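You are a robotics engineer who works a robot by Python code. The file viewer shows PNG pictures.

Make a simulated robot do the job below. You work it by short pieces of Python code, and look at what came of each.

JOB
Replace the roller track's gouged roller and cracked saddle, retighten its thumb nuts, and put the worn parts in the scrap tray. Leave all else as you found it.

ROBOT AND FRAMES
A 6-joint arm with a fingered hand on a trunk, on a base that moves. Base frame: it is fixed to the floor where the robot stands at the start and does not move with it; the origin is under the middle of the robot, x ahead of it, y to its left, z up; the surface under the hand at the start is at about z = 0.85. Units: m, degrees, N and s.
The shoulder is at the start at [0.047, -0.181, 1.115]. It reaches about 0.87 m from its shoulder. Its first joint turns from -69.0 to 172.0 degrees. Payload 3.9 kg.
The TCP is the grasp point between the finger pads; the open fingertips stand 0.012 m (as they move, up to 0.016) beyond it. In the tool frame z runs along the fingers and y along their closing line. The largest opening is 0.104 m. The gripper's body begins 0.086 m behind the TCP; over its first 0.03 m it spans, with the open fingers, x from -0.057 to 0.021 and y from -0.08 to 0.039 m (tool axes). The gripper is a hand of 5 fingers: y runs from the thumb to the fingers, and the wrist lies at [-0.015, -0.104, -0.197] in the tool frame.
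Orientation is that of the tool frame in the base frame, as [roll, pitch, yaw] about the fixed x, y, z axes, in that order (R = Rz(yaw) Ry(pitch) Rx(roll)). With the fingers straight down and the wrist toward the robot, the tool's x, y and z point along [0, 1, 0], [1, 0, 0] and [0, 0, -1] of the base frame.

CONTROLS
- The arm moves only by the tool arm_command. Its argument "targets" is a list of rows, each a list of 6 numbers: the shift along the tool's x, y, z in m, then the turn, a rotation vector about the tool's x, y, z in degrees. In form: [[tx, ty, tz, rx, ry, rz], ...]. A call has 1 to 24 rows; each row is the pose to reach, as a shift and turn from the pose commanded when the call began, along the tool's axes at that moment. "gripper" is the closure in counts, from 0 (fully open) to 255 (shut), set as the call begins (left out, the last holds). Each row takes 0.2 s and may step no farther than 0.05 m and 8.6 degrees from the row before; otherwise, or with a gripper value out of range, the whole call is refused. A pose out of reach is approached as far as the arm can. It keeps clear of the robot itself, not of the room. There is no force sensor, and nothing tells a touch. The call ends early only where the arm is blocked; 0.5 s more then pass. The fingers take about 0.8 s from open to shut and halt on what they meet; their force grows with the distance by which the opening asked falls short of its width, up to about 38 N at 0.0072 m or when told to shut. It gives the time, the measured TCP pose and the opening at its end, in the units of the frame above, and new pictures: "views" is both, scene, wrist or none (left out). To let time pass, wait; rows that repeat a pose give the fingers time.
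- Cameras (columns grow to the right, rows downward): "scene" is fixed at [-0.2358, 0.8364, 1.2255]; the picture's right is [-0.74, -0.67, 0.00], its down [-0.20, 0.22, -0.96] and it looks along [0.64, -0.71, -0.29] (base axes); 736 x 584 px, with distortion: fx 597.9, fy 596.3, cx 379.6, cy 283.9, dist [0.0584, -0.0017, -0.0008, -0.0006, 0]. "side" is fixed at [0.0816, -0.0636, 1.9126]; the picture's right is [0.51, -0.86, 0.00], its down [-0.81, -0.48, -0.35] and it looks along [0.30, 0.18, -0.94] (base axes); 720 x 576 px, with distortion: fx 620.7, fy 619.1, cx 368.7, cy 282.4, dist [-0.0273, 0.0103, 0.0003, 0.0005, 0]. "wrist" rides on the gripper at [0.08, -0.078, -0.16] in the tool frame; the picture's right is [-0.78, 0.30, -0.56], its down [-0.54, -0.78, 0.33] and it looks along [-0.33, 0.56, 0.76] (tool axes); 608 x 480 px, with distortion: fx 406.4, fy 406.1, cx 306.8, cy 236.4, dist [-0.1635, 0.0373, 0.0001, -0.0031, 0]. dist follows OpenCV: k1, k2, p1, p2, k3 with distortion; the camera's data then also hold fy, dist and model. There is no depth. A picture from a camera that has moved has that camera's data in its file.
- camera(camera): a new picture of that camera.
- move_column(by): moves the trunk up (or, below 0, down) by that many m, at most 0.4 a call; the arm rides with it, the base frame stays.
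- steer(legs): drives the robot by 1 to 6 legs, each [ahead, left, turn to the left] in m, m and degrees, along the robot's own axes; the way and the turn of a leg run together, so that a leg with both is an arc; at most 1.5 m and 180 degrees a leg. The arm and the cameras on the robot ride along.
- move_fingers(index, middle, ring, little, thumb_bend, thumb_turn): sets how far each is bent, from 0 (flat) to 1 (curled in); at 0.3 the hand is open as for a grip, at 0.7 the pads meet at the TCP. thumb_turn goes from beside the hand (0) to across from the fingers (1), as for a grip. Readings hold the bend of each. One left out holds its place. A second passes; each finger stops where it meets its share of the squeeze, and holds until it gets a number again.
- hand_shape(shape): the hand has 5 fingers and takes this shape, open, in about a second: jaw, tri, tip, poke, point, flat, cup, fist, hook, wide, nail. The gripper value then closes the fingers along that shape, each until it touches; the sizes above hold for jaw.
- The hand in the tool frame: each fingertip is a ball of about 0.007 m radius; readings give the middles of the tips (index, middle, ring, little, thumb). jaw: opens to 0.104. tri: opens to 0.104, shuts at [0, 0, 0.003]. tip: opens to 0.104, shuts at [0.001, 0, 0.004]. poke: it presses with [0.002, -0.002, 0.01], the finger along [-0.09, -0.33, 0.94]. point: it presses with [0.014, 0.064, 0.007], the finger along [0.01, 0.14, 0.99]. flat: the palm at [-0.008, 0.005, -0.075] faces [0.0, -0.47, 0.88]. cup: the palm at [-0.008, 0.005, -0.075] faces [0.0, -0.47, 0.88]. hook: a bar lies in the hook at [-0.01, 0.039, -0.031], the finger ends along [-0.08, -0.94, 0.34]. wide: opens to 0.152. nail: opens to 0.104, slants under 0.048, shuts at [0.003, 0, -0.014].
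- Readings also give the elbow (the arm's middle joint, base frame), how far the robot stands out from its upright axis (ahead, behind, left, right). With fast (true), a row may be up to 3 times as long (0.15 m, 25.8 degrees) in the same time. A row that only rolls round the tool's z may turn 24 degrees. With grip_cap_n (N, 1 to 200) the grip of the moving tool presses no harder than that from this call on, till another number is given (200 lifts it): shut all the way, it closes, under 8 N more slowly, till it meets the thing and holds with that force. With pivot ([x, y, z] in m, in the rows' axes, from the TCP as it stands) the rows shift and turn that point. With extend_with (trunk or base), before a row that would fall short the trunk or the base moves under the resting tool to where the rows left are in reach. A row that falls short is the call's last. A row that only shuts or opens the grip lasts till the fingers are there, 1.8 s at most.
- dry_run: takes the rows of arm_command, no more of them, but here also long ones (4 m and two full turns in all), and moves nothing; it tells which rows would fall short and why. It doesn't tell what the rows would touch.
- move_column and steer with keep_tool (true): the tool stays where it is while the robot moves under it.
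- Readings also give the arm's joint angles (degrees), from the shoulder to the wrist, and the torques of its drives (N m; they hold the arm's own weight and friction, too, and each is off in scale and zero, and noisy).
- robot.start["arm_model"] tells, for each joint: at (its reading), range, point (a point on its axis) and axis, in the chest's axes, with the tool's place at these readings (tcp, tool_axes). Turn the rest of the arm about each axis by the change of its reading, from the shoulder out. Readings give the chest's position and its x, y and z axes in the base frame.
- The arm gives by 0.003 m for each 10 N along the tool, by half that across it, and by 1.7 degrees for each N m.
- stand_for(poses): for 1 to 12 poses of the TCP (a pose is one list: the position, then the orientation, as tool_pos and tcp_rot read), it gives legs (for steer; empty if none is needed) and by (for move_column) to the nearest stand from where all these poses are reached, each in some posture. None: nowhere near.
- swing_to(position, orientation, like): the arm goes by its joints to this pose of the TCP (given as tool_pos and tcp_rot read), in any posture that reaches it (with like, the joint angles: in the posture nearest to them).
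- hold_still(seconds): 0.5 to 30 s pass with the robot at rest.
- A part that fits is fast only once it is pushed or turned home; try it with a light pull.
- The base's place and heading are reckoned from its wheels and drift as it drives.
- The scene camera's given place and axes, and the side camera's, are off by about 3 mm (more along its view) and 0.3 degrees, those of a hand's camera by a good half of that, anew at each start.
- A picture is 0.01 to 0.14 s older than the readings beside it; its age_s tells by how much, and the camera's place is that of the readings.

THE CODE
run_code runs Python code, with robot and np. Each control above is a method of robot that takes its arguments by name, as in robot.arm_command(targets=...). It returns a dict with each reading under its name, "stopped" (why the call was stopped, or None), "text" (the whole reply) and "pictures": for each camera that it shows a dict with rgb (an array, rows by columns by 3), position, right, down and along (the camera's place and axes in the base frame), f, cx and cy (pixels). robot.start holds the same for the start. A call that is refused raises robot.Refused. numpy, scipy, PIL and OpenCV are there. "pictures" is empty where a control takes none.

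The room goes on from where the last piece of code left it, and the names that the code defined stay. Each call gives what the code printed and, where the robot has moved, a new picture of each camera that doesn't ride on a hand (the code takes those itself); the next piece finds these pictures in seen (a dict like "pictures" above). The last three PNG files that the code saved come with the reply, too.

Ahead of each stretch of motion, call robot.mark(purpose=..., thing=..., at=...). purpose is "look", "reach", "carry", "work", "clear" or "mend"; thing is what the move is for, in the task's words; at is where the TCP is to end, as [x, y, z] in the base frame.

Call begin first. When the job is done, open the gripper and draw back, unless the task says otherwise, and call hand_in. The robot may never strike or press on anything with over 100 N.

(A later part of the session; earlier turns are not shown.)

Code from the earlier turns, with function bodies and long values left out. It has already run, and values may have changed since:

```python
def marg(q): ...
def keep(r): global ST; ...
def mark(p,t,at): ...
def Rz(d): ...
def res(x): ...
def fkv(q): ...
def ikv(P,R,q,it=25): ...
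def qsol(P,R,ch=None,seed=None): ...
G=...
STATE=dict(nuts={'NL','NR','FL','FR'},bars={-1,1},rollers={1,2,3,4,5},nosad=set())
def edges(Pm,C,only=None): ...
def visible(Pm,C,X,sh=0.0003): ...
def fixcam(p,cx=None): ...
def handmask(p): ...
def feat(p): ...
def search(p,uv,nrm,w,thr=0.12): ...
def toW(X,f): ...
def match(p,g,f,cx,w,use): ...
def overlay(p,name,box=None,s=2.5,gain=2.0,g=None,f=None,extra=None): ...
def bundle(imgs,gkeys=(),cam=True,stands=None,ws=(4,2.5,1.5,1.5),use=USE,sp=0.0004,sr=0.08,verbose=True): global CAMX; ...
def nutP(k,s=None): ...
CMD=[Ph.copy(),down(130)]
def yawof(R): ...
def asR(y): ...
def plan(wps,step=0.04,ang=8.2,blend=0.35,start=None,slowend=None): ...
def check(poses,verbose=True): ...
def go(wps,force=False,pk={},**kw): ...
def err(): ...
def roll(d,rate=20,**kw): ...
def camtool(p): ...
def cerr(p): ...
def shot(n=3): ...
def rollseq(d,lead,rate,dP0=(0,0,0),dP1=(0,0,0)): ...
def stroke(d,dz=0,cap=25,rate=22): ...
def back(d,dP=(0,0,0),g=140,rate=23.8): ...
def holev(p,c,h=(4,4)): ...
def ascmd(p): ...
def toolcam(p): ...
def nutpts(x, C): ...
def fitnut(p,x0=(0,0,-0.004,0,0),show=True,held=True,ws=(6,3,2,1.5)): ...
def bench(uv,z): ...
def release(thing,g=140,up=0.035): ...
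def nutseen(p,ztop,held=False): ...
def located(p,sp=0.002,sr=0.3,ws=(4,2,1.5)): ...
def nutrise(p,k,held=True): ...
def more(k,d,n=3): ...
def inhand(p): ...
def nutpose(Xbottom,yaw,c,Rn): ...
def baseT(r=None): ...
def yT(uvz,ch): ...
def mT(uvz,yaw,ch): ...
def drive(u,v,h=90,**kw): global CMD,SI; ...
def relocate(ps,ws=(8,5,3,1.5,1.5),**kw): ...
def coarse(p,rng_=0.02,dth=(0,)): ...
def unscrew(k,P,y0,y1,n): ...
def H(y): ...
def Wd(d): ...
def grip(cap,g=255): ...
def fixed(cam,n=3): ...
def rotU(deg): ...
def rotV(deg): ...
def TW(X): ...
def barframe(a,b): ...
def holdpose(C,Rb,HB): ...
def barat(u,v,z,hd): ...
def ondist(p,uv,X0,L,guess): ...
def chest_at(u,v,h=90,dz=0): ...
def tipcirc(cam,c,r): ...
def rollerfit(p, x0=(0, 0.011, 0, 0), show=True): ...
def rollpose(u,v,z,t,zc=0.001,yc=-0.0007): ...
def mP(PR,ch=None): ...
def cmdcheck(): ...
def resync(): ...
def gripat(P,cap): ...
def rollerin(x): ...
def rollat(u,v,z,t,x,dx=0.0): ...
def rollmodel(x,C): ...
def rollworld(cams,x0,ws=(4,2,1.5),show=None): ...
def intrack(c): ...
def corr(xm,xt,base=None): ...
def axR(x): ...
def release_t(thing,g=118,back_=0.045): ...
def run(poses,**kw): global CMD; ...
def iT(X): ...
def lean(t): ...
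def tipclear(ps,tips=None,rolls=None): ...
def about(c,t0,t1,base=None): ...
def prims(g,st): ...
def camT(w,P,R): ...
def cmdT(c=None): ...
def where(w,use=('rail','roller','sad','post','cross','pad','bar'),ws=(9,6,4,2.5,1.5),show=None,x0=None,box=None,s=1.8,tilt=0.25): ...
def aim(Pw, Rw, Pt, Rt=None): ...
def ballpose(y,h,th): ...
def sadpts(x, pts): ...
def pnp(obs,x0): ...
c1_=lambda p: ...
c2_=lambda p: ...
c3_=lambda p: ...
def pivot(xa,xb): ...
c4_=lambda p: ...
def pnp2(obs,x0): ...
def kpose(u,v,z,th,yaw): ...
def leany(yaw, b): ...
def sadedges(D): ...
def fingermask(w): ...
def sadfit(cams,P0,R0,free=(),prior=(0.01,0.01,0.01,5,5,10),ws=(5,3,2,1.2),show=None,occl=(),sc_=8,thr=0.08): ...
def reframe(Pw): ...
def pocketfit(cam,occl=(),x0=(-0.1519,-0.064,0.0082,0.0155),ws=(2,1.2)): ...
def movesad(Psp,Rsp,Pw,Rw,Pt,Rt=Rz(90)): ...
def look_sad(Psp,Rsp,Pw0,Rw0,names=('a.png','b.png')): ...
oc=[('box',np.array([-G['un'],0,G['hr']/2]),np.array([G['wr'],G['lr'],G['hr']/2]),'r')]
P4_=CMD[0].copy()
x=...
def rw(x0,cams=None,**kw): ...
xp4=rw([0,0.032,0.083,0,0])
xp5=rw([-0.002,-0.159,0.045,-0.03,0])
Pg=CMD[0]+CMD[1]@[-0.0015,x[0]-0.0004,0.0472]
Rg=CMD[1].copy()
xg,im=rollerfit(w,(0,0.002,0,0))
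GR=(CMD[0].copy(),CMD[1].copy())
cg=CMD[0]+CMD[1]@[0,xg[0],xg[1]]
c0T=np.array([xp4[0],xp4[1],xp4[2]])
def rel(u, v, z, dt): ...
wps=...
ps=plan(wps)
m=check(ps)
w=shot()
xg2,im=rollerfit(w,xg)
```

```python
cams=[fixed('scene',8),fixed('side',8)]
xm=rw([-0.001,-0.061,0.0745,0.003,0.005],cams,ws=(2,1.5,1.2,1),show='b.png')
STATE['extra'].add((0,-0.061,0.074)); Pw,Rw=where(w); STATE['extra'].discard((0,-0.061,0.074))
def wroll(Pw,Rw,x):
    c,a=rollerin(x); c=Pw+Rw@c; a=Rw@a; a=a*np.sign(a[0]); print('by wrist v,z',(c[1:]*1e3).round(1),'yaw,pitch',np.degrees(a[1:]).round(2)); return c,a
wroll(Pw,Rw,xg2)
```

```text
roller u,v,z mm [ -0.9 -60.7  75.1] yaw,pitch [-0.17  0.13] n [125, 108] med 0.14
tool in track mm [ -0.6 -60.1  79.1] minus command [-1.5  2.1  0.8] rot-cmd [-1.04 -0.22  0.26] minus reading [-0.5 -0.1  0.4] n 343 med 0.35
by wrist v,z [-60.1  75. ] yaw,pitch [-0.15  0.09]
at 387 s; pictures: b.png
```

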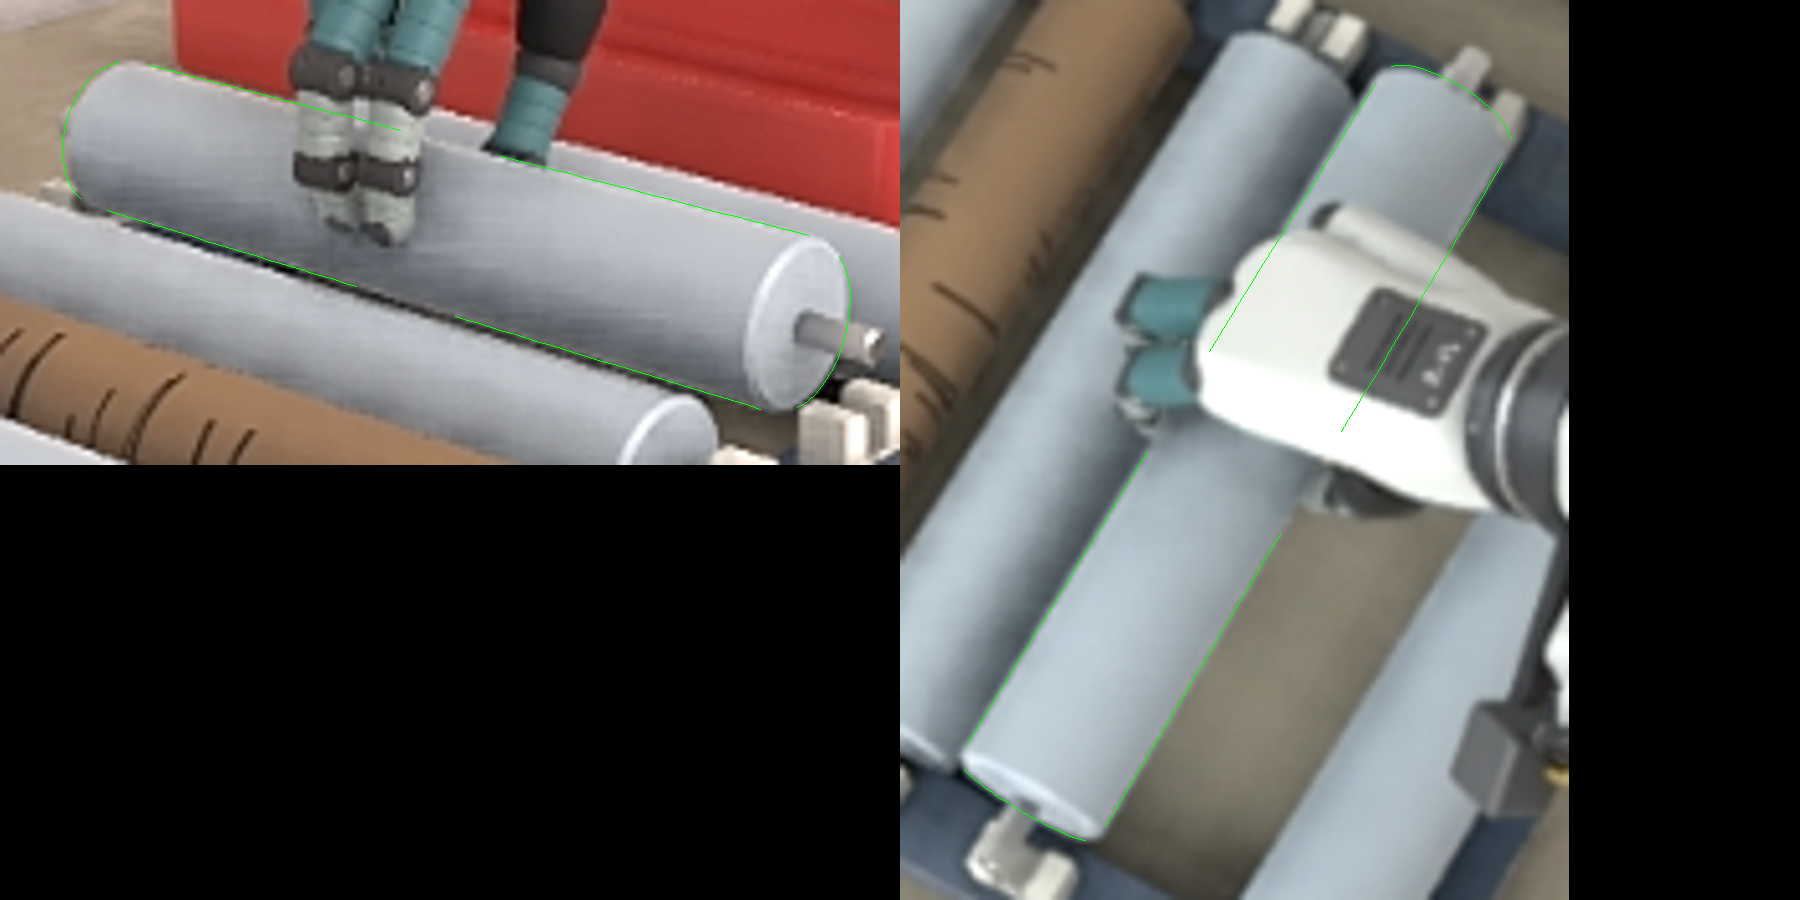

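```python
def seat(xm,v,u=-0.001,thing='roller',zend=0.0448):
    xt=np.array([u,v,zend,0,0]); Pt,Rt=corr(xm,xt); mark('carry',thing,Pt); z0=xm[2]-zend
    zs=[z for z in (0.024,0.019,0.013,0.007,0.002,0.0) if z<z0-0.002]
    ps=[(Pt+[0,0,z],Rt) for z in zs]; assert check(ps,False)>0; r=run(ps); print(err()); return r
xm[1]=-0.0605; r=seat(xm,-0.0637,thing='roller parked on the track')
xs=rw([-0.001,-0.0637,0.046,0,0],ws=(2,1.5,1),show='b.png'); w=shot(); xg3,im=rollerfit(w,xg2)
```

```text
(array([-0.2,  1.9,  2.5]), array([-0.39, -0.15,  0.33]))
roller u,v,z mm [ -1.7 -63.6  46.1] yaw,pitch [-0.06  0.  ] n [52, 102] med 0.16
roller in tool y,z mm [-1.5  3.5] yaw,pitch deg [0.43 0.26] n 75 med 0.06
at 388 s; pictures: scene, side, b.png
```

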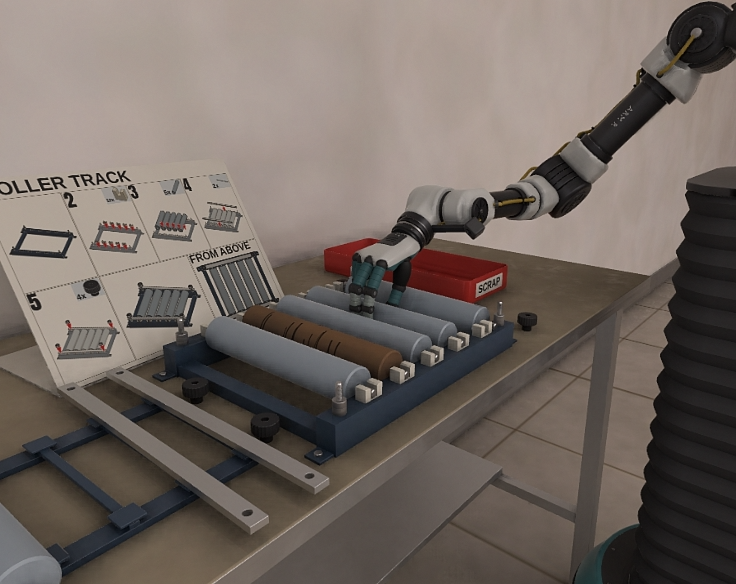

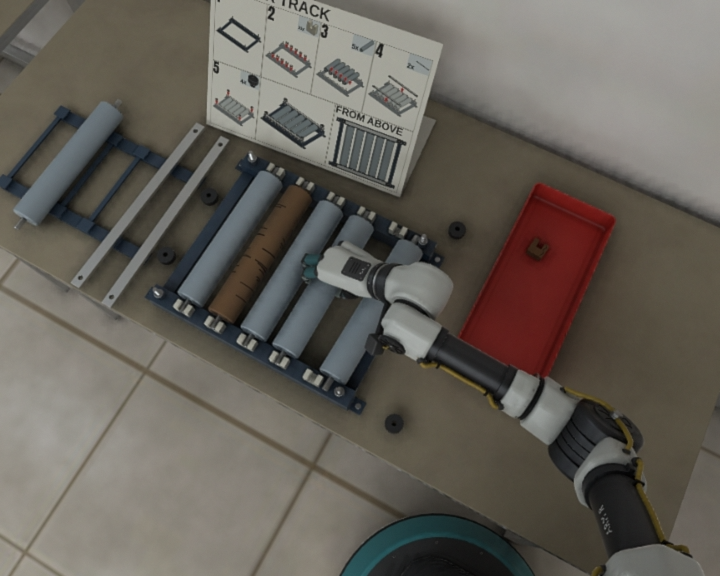

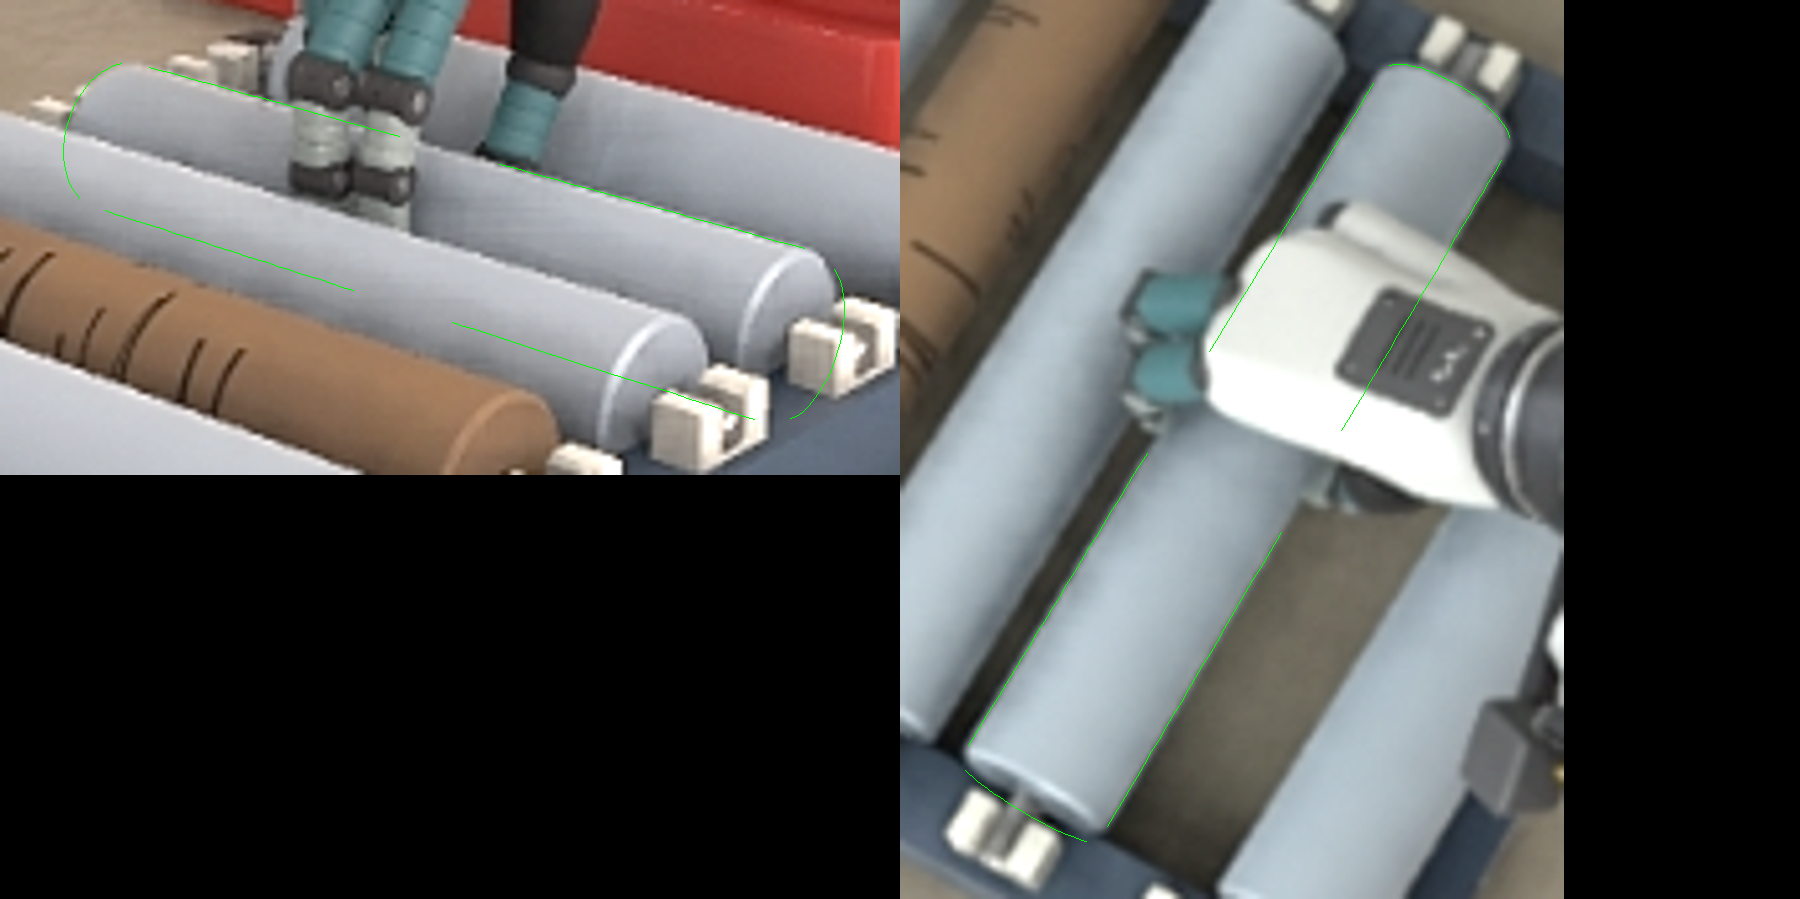

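```python
STATE['rollers'].add(4)
zt=CMD[1][:,2].copy(); Pa=CMD[0].copy(); mark('clear','roller parked on the track',Pa-zt*0.03)
r=run([(Pa-zt*s,CMD[1]) for s in (0.0005,0.0015,0.012,0.028)],gripper=122)
R5=Rz(-1.7)@lean(22); P5=TW([-0.0005,-0.1588-0.002,0.045])-R5@[0,0,0.0015]; pre=P5-0.03*R5[:,2]
wps=[(TW([0,-0.090,0.098]),lean(17),0.03),(TW([0,-0.135,0.102]),lean(14)),(TW([0,-0.170,0.095]),Rz(-1.7)@lean(18)),(pre,R5,0.02)]
ps=plan(wps); m=check(ps); print(np.c_[iT(np.array([p for p,_ in ps])).round(4)*1e3,tipclear(ps)])
if m>5 and tipclear(ps).min()>4:
    mark('reach','end roller parked on the rails',P5); r=run(ps); print(err())
    w=shot(); x,im=rollerfit(w,(0,0.0315,0,0)); im.save('a.png'); Pw,Rw=where(w); wroll(Pw,Rw,x)
```

```text
rows 6 min margin 36.8 at 4 max dq 26.0 lowest elbow [-0.0526 -0.554   1.0757]
[[   0.6  -80.2   81.4  147.1   86.1   31.3   14.6   18.1]
 [   0.1  -98.6   96.   167.8  107.5   53.    24.1   13.6]
 [   0.  -131.1  100.1  199.7  138.6   80.9   35.5   10.8]
 [  -0.1 -162.3   93.5  229.3  167.2  106.7   51.7   18.4]
 [  -0.6 -171.9   80.   237.1  174.2  112.2   53.2   15.8]
 [  -0.9 -172.6   74.2  237.2  174.   111.6   51.5   10.8]]
(array([0.2, 0.4, 0.8]), array([-0.49, -0.32,  0.4 ]))
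roller in tool y,z mm [ 2.3 34.3] yaw,pitch deg [ 0.5  -0.25] n 80 med 0.06
tool in track mm [  -1.1 -173.    75.4] minus command [-0.2 -0.4  1.2] rot-cmd [-0.69 -0.24  0.33] minus reading [-0.4 -0.8  0.4] n 491 med 0.34
by wrist v,z [-158.4   44.3] yaw,pitch [-1.75 -0.15]
at 392 s; pictures: scene, side, a.png
```

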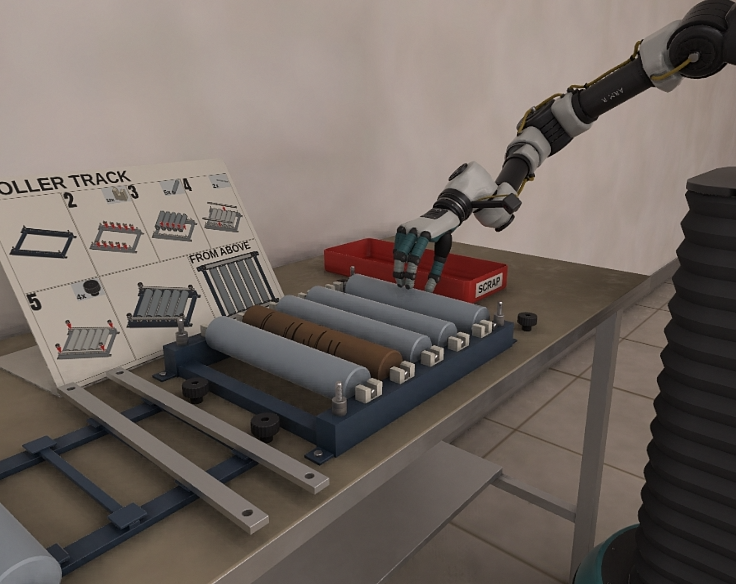

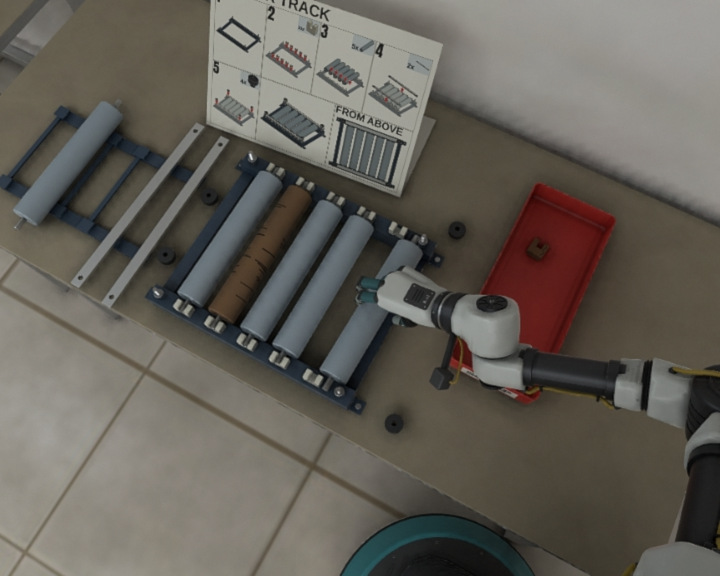

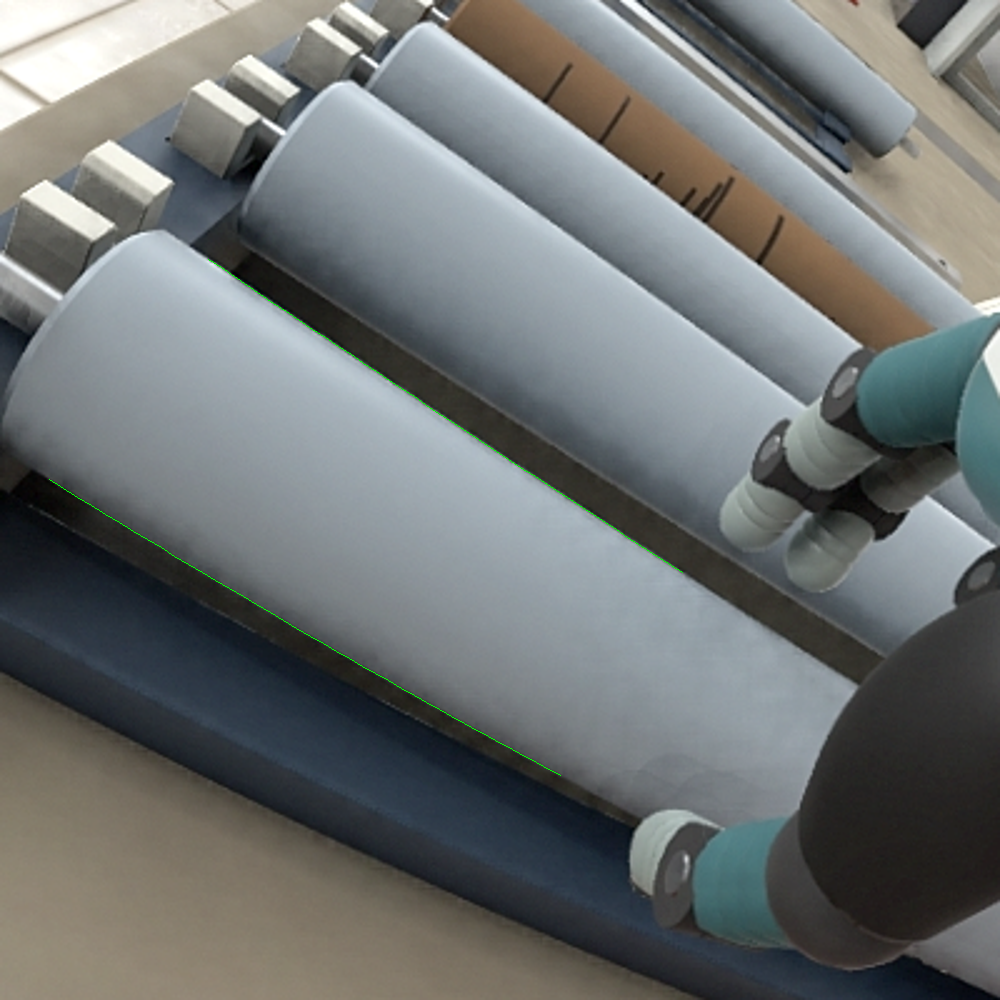

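```python
def takeroller(x,thing,dx=0.0,zc=0.0015,cap=32):
    Pg=CMD[0]+CMD[1]@[dx,x[0]+0.0008,x[1]-zc]; Rg=CMD[1].copy(); zt=Rg[:,2]; mark('reach',thing,Pg)
    ps=[(Pg-zt*s,Rg) for s in (0.019,0.007,0.001)]; assert check(ps,False)>0; r=run(ps); r=gripat(Pg,cap); print(err(),ST['grip_width'])
    w=shot(); xg,im=rollerfit(w,(-0.001,0.002,0,0)); return xg
xg=takeroller(x,'end roller parked on the rails')
STATE['extra']=set()
GR=(CMD[0].copy(),CMD[1].copy()); cg=CMD[0]+CMD[1]@[0,xg[0],xg[1]]; c0T=xp5[:3].copy()
def rel(u,v,z,dt,dyaw=0):
    D=Rz(dyaw)@rotU(dt); return cg+Wd(np.array([u,v,z])-c0T)+D@(GR[0]-cg),D@GR[1]
mark('carry','end roller parked on the rails',rel(-0.001,-0.128,0.046,0,1.7)[0])
wps=[rel(-0.002,-0.158,0.070,0,0.3)+(0.012,),rel(-0.0015,-0.146,0.079,0,1.2)+(0.015,),rel(-0.001,-0.1285,0.074,0,1.7)+(0.015,)]
ps=plan(wps); m=check(ps); print(np.c_[iT(np.array([p for p,_ in ps])).round(4)*1e3])
if m>3:
    r=run(ps); print(err())
    w=shot(); xg2,im=rollerfit(w,xg); STATE['extra']={(0,-0.128,0.074)}; Pw,Rw=where(w); STATE['extra']=set(); c,a=wroll(Pw,Rw,xg2)
    xm=rw([-0.001,c[1],c[2],a[1],a[2]],ws=(2,1.5,1),show='b.png')
```

```text
(array([ 2.8, -0.5,  0.9]), array([-0.69, -0.22,  0.5 ])) 0.0366
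roller in tool y,z mm [-0.7  0.7] yaw,pitch deg [ 0.29 -0.14] n 74 med 0.05
rows 6 min margin 41.8 at 2 max dq 8.0 lowest elbow [-0.0265 -0.6071  1.1032]
[[  -0.4 -157.3   48.9]
 [  -0.3 -157.    59.3]
 [  -0.2 -154.2   70. ]
 [   0.2 -144.1   76.6]
 [   0.6 -131.9   75.3]
 [   0.7 -127.1   74. ]]
(array([-0.4,  2.2,  0.1]), array([-0.69, -0.14,  0.3 ]))
roller in tool y,z mm [-1.   0.6] yaw,pitch deg [2.08 0.68] n 75 med 0.05
tool in track mm [   0.5 -125.1   74. ] minus command [-0.2  2.   0. ] rot-cmd [-0.86 -0.14  0.11] minus reading [ 0.  -0.2 -0.1] n 419 med 0.31
by wrist v,z [-125.9   73.1] yaw,pitch [-2.07  0.02]
roller u,v,z mm [  -1.  -125.8   72.8] yaw,pitch [-1.76 -0.43] n [111, 115] med 0.23
at 397 s; pictures: scene, side, b.png
```

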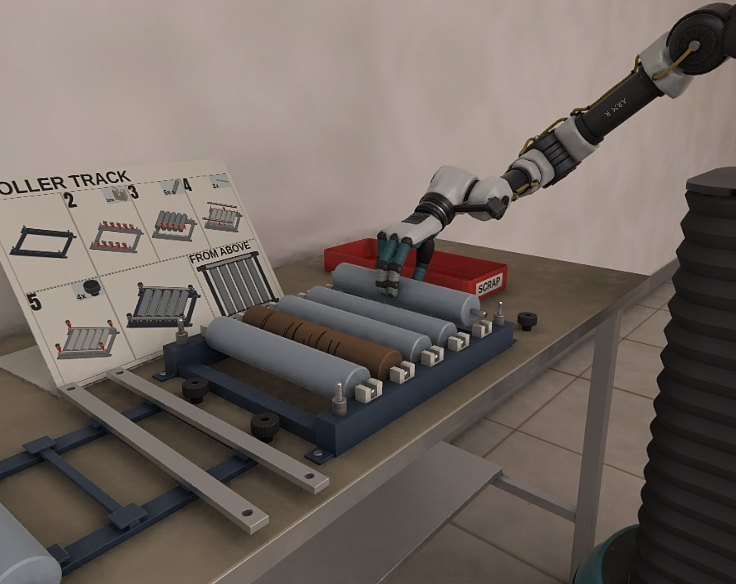

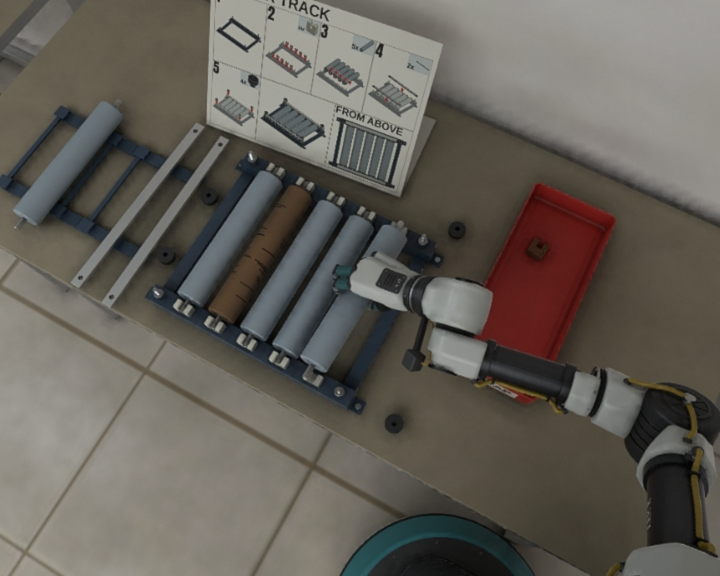

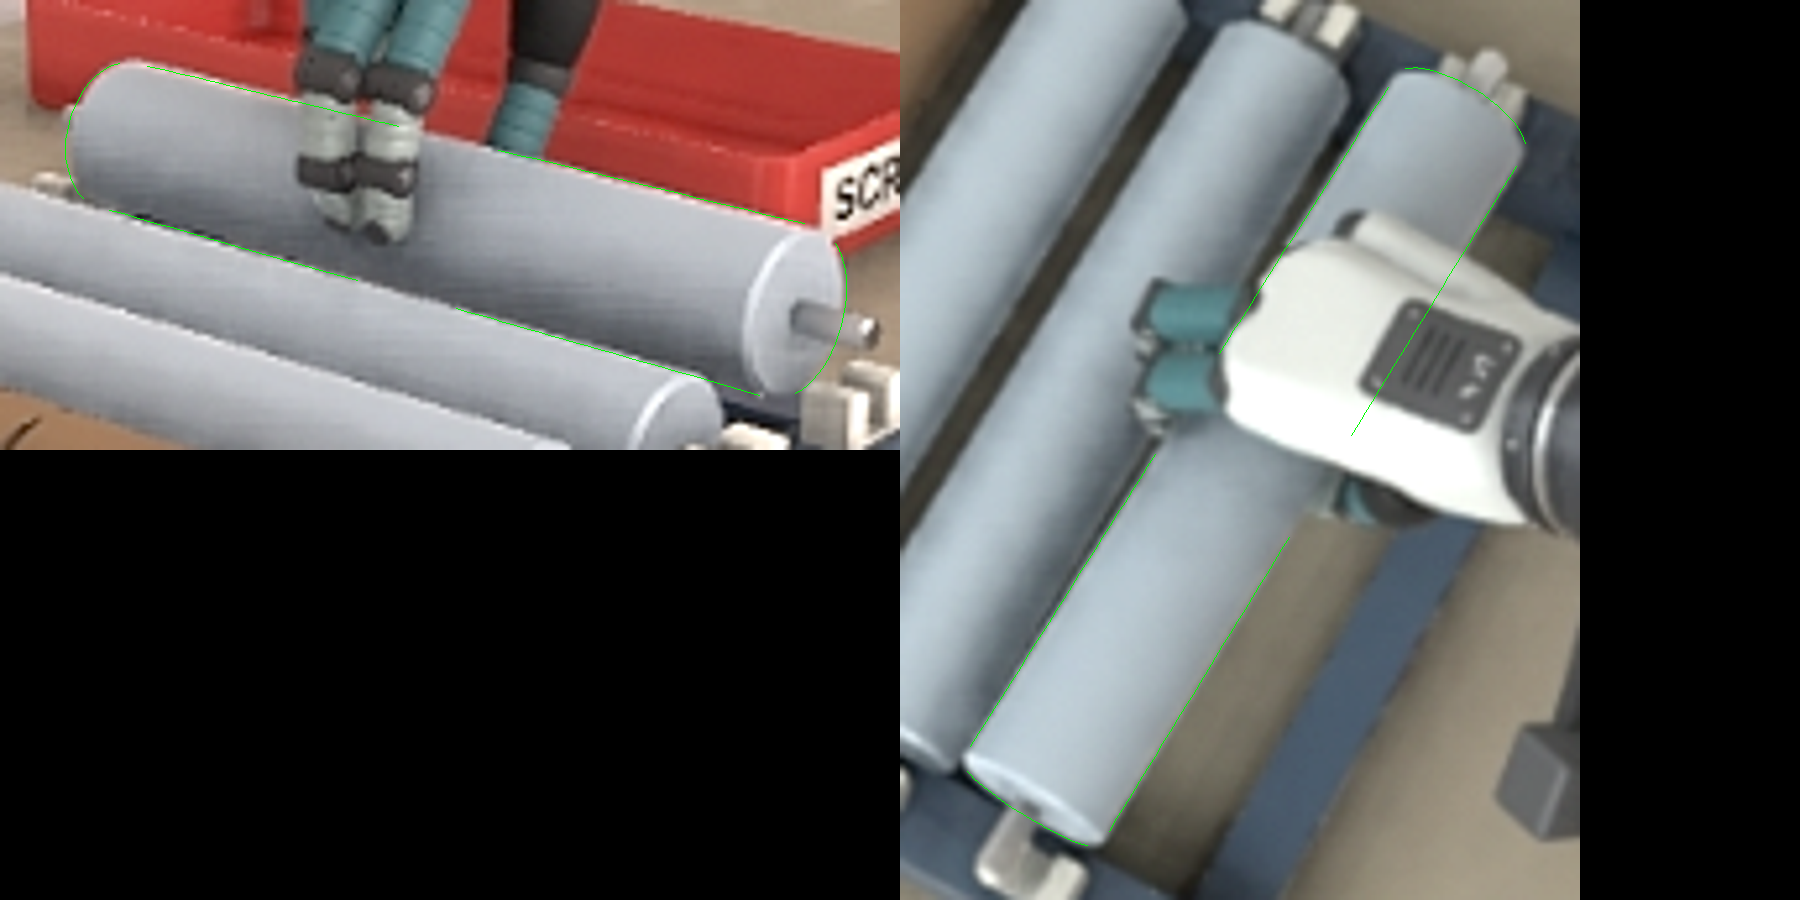

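```python
def measroll(xg,v,z,u0=-0.001,show=None):
    w=shot(); xg2,im=rollerfit(w,xg,show=False); old=set(STATE['extra']); STATE['extra']=old|{(0,v,z)}; Pw,Rw=where(w); STATE['extra']=old; c,a=wroll(Pw,Rw,xg2)
    xf=rw([u0,c[1],c[2],a[1],a[2]],ws=(1.5,1,1),show=show); return xg2,np.array([xf[0],c[1],c[2],a[1],a[2]]),xf
xm=np.array([-0.001,c[1],c[2],a[1],a[2]])
Pt,Rt=corr(xm,np.array([-0.001,-0.1277,0.0645,0,0])); mark('carry','end roller parked on the rails',Pt-[0,0,0.019])
r=run([(Pt+[0,0,0.004],Rt),(Pt,Rt)]); xg2,xm,xf=measroll(xg2,-0.128,0.0645)
if abs(np.degrees(xm[3]))<0.9 and abs(xm[1]+0.1277)<0.003:
    r=seat(xm,-0.1277,thing='end roller parked on the rails'); xg2,xm,xf=measroll(xg2,-0.128,0.046,show='b.png')
```

```text
roller in tool y,z mm [-1.1  0.6] yaw,pitch deg [2.11 0.24] n 75 med 0.04
tool in track mm [  -0.4 -127.6   65.8] minus command [-1.2  1.3  0.4] rot-cmd [-0.84 -0.2  -0.04] minus reading [-0.7 -1.1 -0.1] n 398 med 0.33
by wrist v,z [-128.4   64.8] yaw,pitch [-0.03 -0.39]
roller u,v,z mm [  -0.4 -128.1   64.8] yaw,pitch [ 0.1  -0.38] n [71, 118] med 0.2
(array([0.5, 1.3, 1.3]), array([-0.37, -0.17,  0.1 ]))
roller in tool y,z mm [-1.1  0.4] yaw,pitch deg [2.   0.47] n 75 med 0.04
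tool in track mm [  -1.  -126.9   47.1] minus command [-1.2  1.2  1.7] rot-cmd [-0.53 -0.05 -0.09] minus reading [-1.7 -0.1  0.4] n 357 med 0.29
by wrist v,z [-127.8   46.3] yaw,pitch [-0.03  0.1 ]
roller u,v,z mm [  -2.7 -127.4   46. ] yaw,pitch [0.12 0.07] n [52, 101] med 0.21
at 399 s; pictures: scene, side, b.png
```

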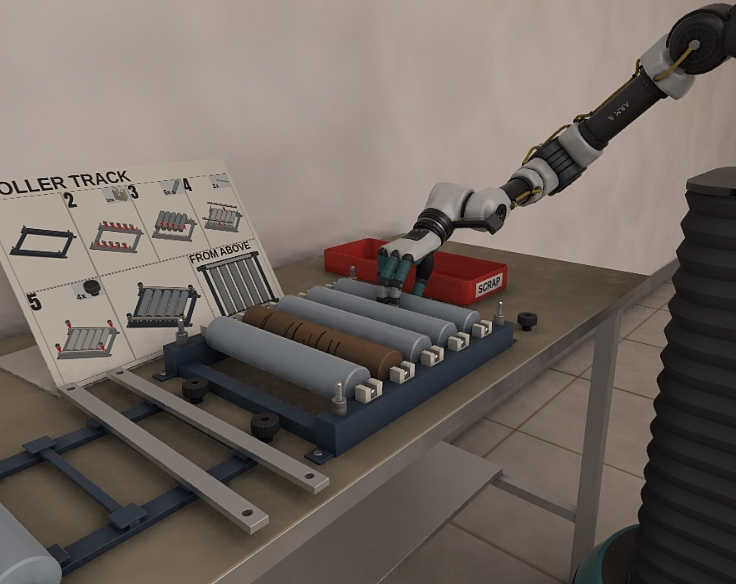

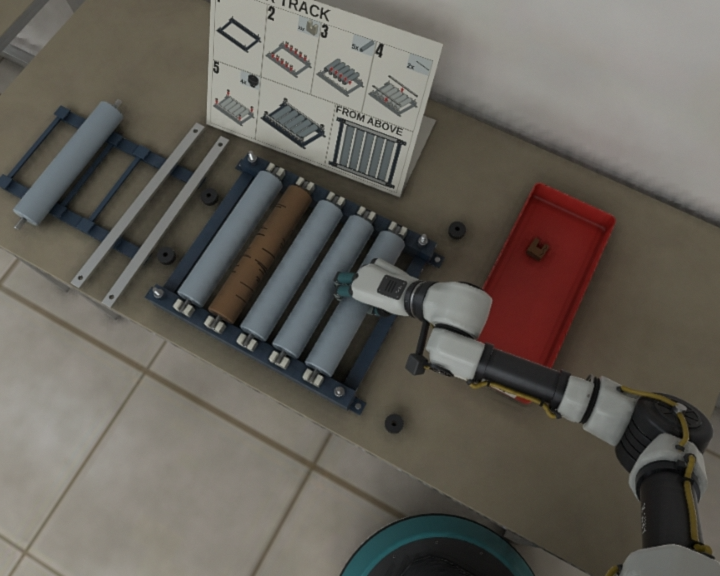

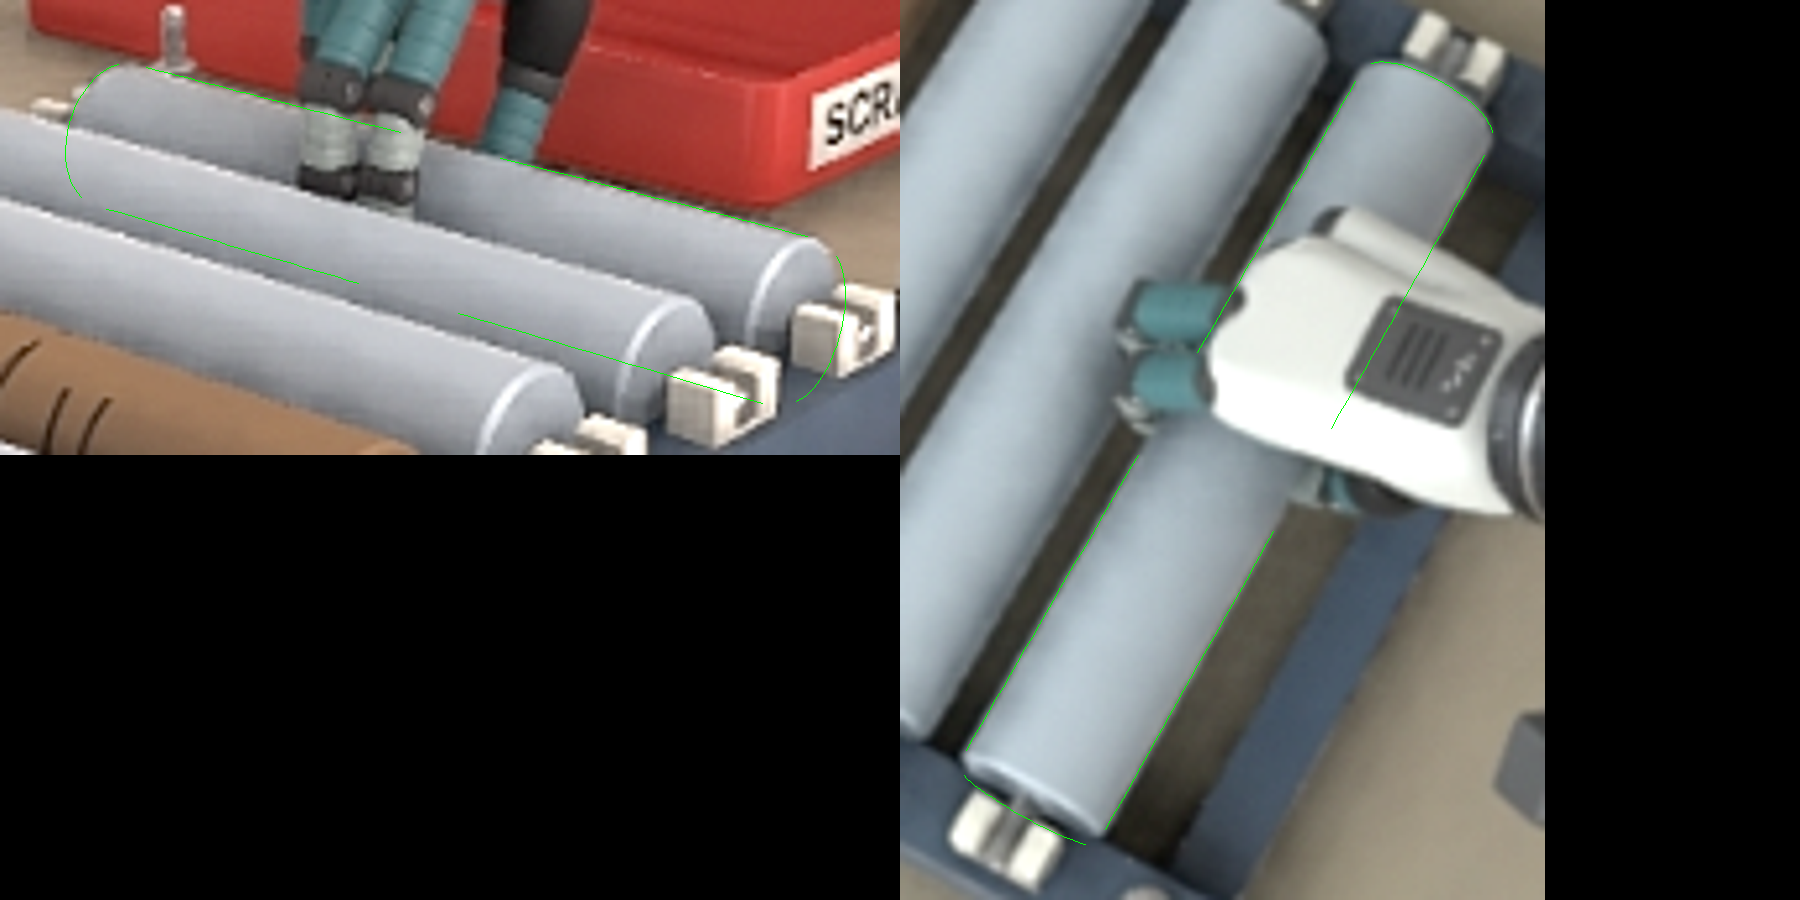

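```python
STATE['rollers'].add(5)
def scan(L,stands):
    for ur,vr in stands:
        ch=chest_at(ur,vr,90,0); out=[]
        for X,t in L:
            q=qsol(TW(X),lean(t),ch)[0]; out.append(None if np.isnan(q).any() else (int(marg(q)),int(q[3]),int(q[5])))
        print(ur,vr,out)
print('rollers 1,2 leaned -22'); scan([([0,0.157,0.045],-22),([0,0.17,0.085],-22),([0,0.128,0.046],-22),([0,0.064,0.046],-22),([0,0.064,0.13],-22),([0,0.064,0.13],0)],[(-0.46,v) for v in (-0.45,-0.42,-0.38,-0.34,-0.29,-0.25)])
for t in (-22,-35):
    print('tray',t); scan([([0.16,-0.415,0.029],t),([0.16,-0.41,0.07],t),([0.16,-0.40,0.11],t),([0.08,-0.38,0.13],t)],[(-0.46,v) for v in (-0.66,-0.70,-0.74,-0.78,-0.82)])
for t in (0,15,30):
    print('spare',t); scan([([-0.0065,0.495,0.033],t),([-0.0065,0.49,0.08],t),([-0.0065,0.42,0.13],t)],[(-0.46,v) for v in (-0.29,-0.25,-0.2,-0.15,-0.1)])
```

```text
rollers 1,2 leaned -22
-0.46 -0.45 [None, None, None, (29, 59, -85), (17, 69, -97), (41, 93, -73)]
-0.46 -0.42 [None, None, (36, 42, -78), (26, 71, -88), (15, 80, -99), (43, 100, -70)]
-0.46 -0.38 [(33, 48, -81), (29, 48, -85), (29, 62, -85), (25, 83, -89), (15, 92, -99), (35, 108, -58)]
-0.46 -0.34 [(28, 66, -86), (23, 66, -91), (26, 76, -88), (28, 93, -86), (20, 102, -94), None]
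-0.46 -0.29 [(25, 82, -89), (20, 83, -94), (26, 90, -88), (37, 105, -77), None, None]
-0.46 -0.25 [(27, 93, -87), (22, 94, -92), (31, 99, -83), (31, 112, -55), None, None]
tray -22
-0.46 -0.66 [None, None, None, None]
-0.46 -0.7 [(40, 83, -48), None, None, None]
-0.46 -0.74 [(48, 75, -66), (48, 79, -66), (46, 82, -68), (45, 98, -66)]
-0.46 -0.78 [(40, 64, -74), (36, 69, -78), (31, 71, -83), (26, 89, -88)]
-0.46 -0.82 [(38, 50, -76), (32, 56, -82), (27, 58, -87), (20, 77, -94)]
tray -35
-0.46 -0.66 [(46, 81, -68), None, None, None]
-0.46 -0.7 [(33, 72, -81), (31, 77, -83), (27, 79, -87), (25, 96, -89)]
-0.46 -0.74 [(27, 60, -87), (22, 65, -92), (17, 67, -97), (11, 86, -103)]
-0.46 -0.78 [(28, 42, -86), (22, 50, -92), (17, 52, -97), (8, 73, -106)]
-0.46 -0.82 [None, None, None, (10, 58, -104)]
spare 0
-0.46 -0.29 [None, None, None]
-0.46 -0.25 [None, None, (23, 25, -57)]
-0.46 -0.2 [None, None, (43, 60, -71)]
-0.46 -0.15 [None, (39, 41, -59), (39, 78, -75)]
-0.46 -0.1 [(48, 55, -59), (47, 65, -67), (40, 92, -74)]
spare 15
-0.46 -0.29 [None, None, (25, 27, -42)]
-0.46 -0.25 [None, None, (48, 55, -52)]
-0.46 -0.2 [None, (29, 31, -39), (53, 74, -56)]
-0.46 -0.15 [(46, 48, -40), (49, 60, -48), (55, 88, -55)]
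-0.46 -0.1 [(51, 68, -43), (54, 77, -50), (44, 99, -51)]
spare 30
-0.46 -0.29 [None, None, (46, 48, -33)]
-0.46 -0.25 [None, None, (50, 65, -35)]
-0.46 -0.2 [None, (45, 47, -28), (55, 80, -36)]
-0.46 -0.15 [(49, 56, -25), (51, 67, -30), (52, 91, -33)]
-0.46 -0.1 [(52, 71, -24), (56, 80, -29), (43, 100, -26)]
at 399 s; pictures: none, as the robot has not moved
```

```python
ROLL={i:((3-i)*0.064,G['za']) for i in range(1,6)}
zt=CMD[1][:,2].copy(); Pa=CMD[0].copy(); mark('clear','end roller',Pa-zt*0.03)
r=run([(Pa-zt*s,CMD[1]) for s in (0.0005,0.0015,0.012,0.028)],gripper=122)
dv=-0.37-baseT()[1]
wps=[(TW([0,-0.135,0.10]),lean(12),0.03),(TW([0,0.139-dv,0.112]),lean(-22))]
ps=plan(wps); m=check(ps); print(dv,tipclear(ps).min(1))
mark('reach','roller beside the gouged one',TW([0,0.128,0.047]))
if m>5 and tipclear(ps).min()>4:
    r=run(ps); r=drive(-0.46,-0.37,89.8); resync()
    w=shot(); Pw,Rw=where(w,ws=(14,9,6,4,2.5,1.5),show='a.png')
```

```text
rows 7 min margin 19.6 at 6 max dq 17.0 lowest elbow [-0.0808 -0.4525  1.0868]
0.22903568004197383 [13.5 24.1 28.  23.3 19.6 17.7 17.4]
leg [ 0.229  0.    -0.098]
{} None base [-0.4647 -0.3753 90.0976] err (array([ 2.6,  6.9, -2.4]), array([-0.57, -0.44,  0.3 ]))
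true command - my record (mm) [ 1.9  6.  -1.6]  reading - record [ 2.6  6.9 -2.4]
tool in track mm [ -3.5 142.  110.1] minus command [ 2.5  6.7 -1.9] rot-cmd [-0.59 -0.52  0.26] minus reading [1.7 5.8 0.5] n 335 med 0.4
at 406 s; pictures: scene, side, a.png
```

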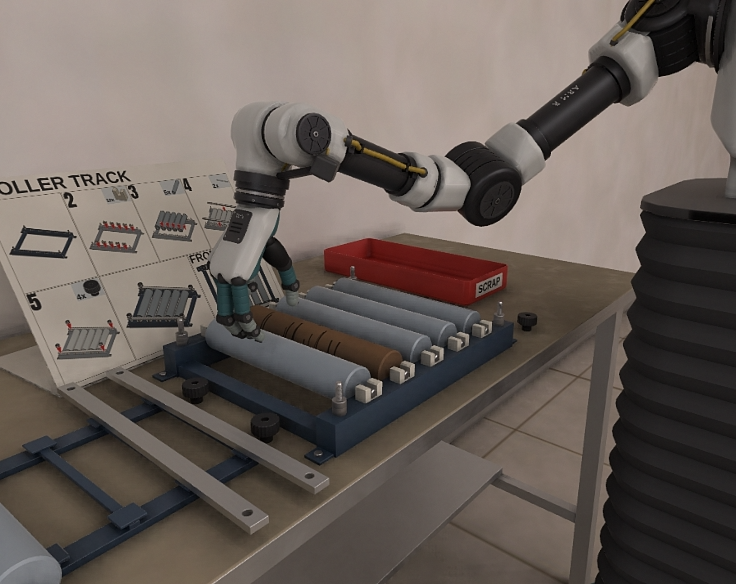

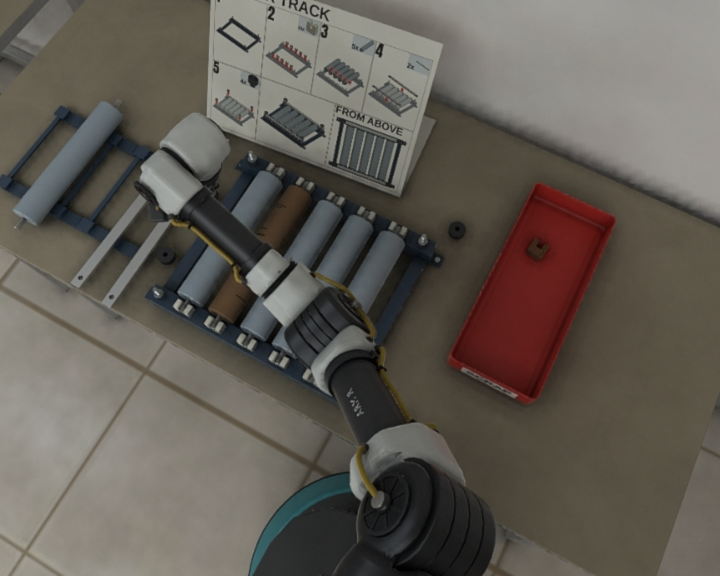

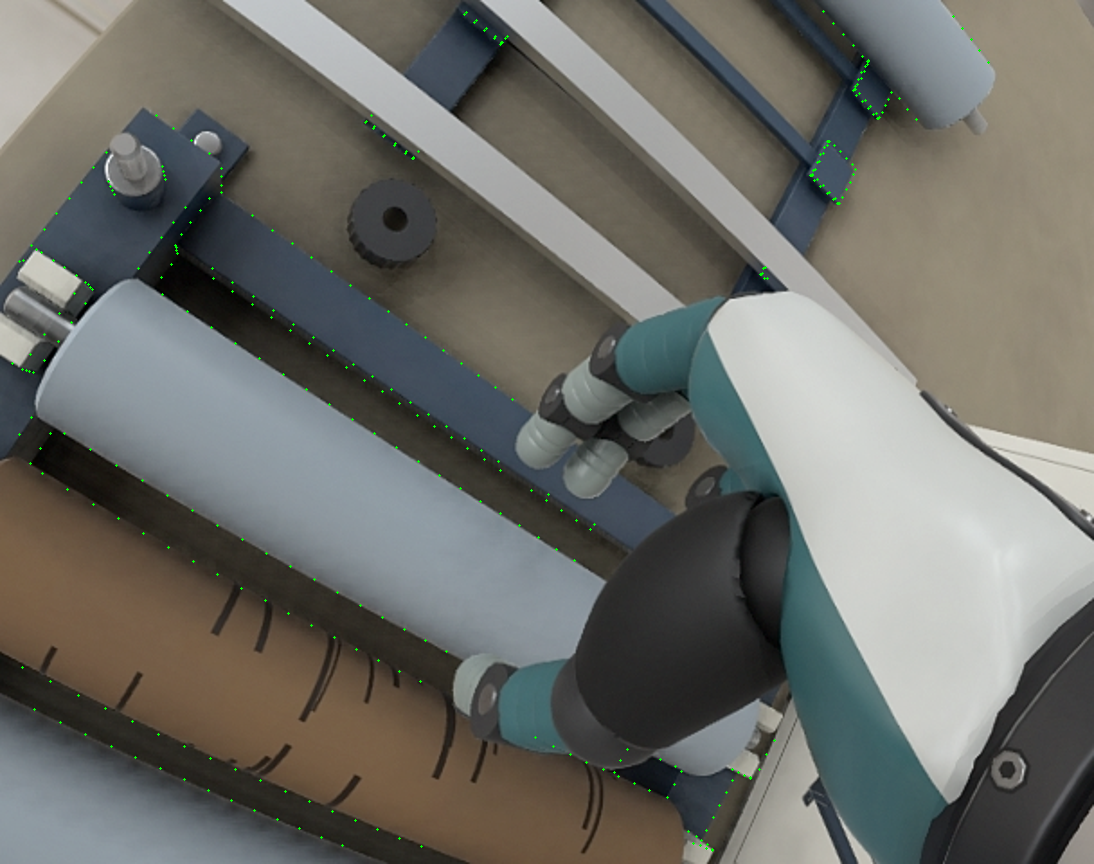

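```python
reframe(Pw)
R1=lean(-24); P1=TW([0,0.128,0.046+0.0015])-R1@[0,-0.001,0.0015]; pre=P1-0.03*R1[:,2]
mark('reach','roller beside the gouged one',P1); r=go([(pre,R1,0.02)]); print(err())
w=shot(); x,im=rollerfit(w,(-0.001,0.0315,0,0)); im.save('a.png'); Pw,Rw=where(w); c,a=wroll(Pw,Rw,x)
STATE['rollers'].discard(1); xp1=rw([-0.001,0.128,0.046,0,0],ws=(1.5,1,1))
```

```text
rows 4 min margin 20.0 at 0 max dq 3.0 lowest elbow [-0.1244 -0.1513  1.1063]
(array([ 1.3,  0.4, -1.7]), array([-0.59, -0.14,  0.5 ]))
roller in tool y,z mm [ 0.2 31.9] yaw,pitch deg [ 0.31 -0.49] n 80 med 0.07
tool in track mm [  0.7 140.8  74.9] minus command [ 0.7 -0.9 -1. ] rot-cmd [-0.44 -0.3   0.41] minus reading [-0.6 -1.2  0.7] n 260 med 0.36
by wrist v,z [127.8  45.7] yaw,pitch [-0.07 -0.01]
roller u,v,z mm [ -1.5 128.2  46.2] yaw,pitch [-0.07 -0.08] n [102, 110] med 0.17
at 408 s; pictures: scene, side, a.png
```

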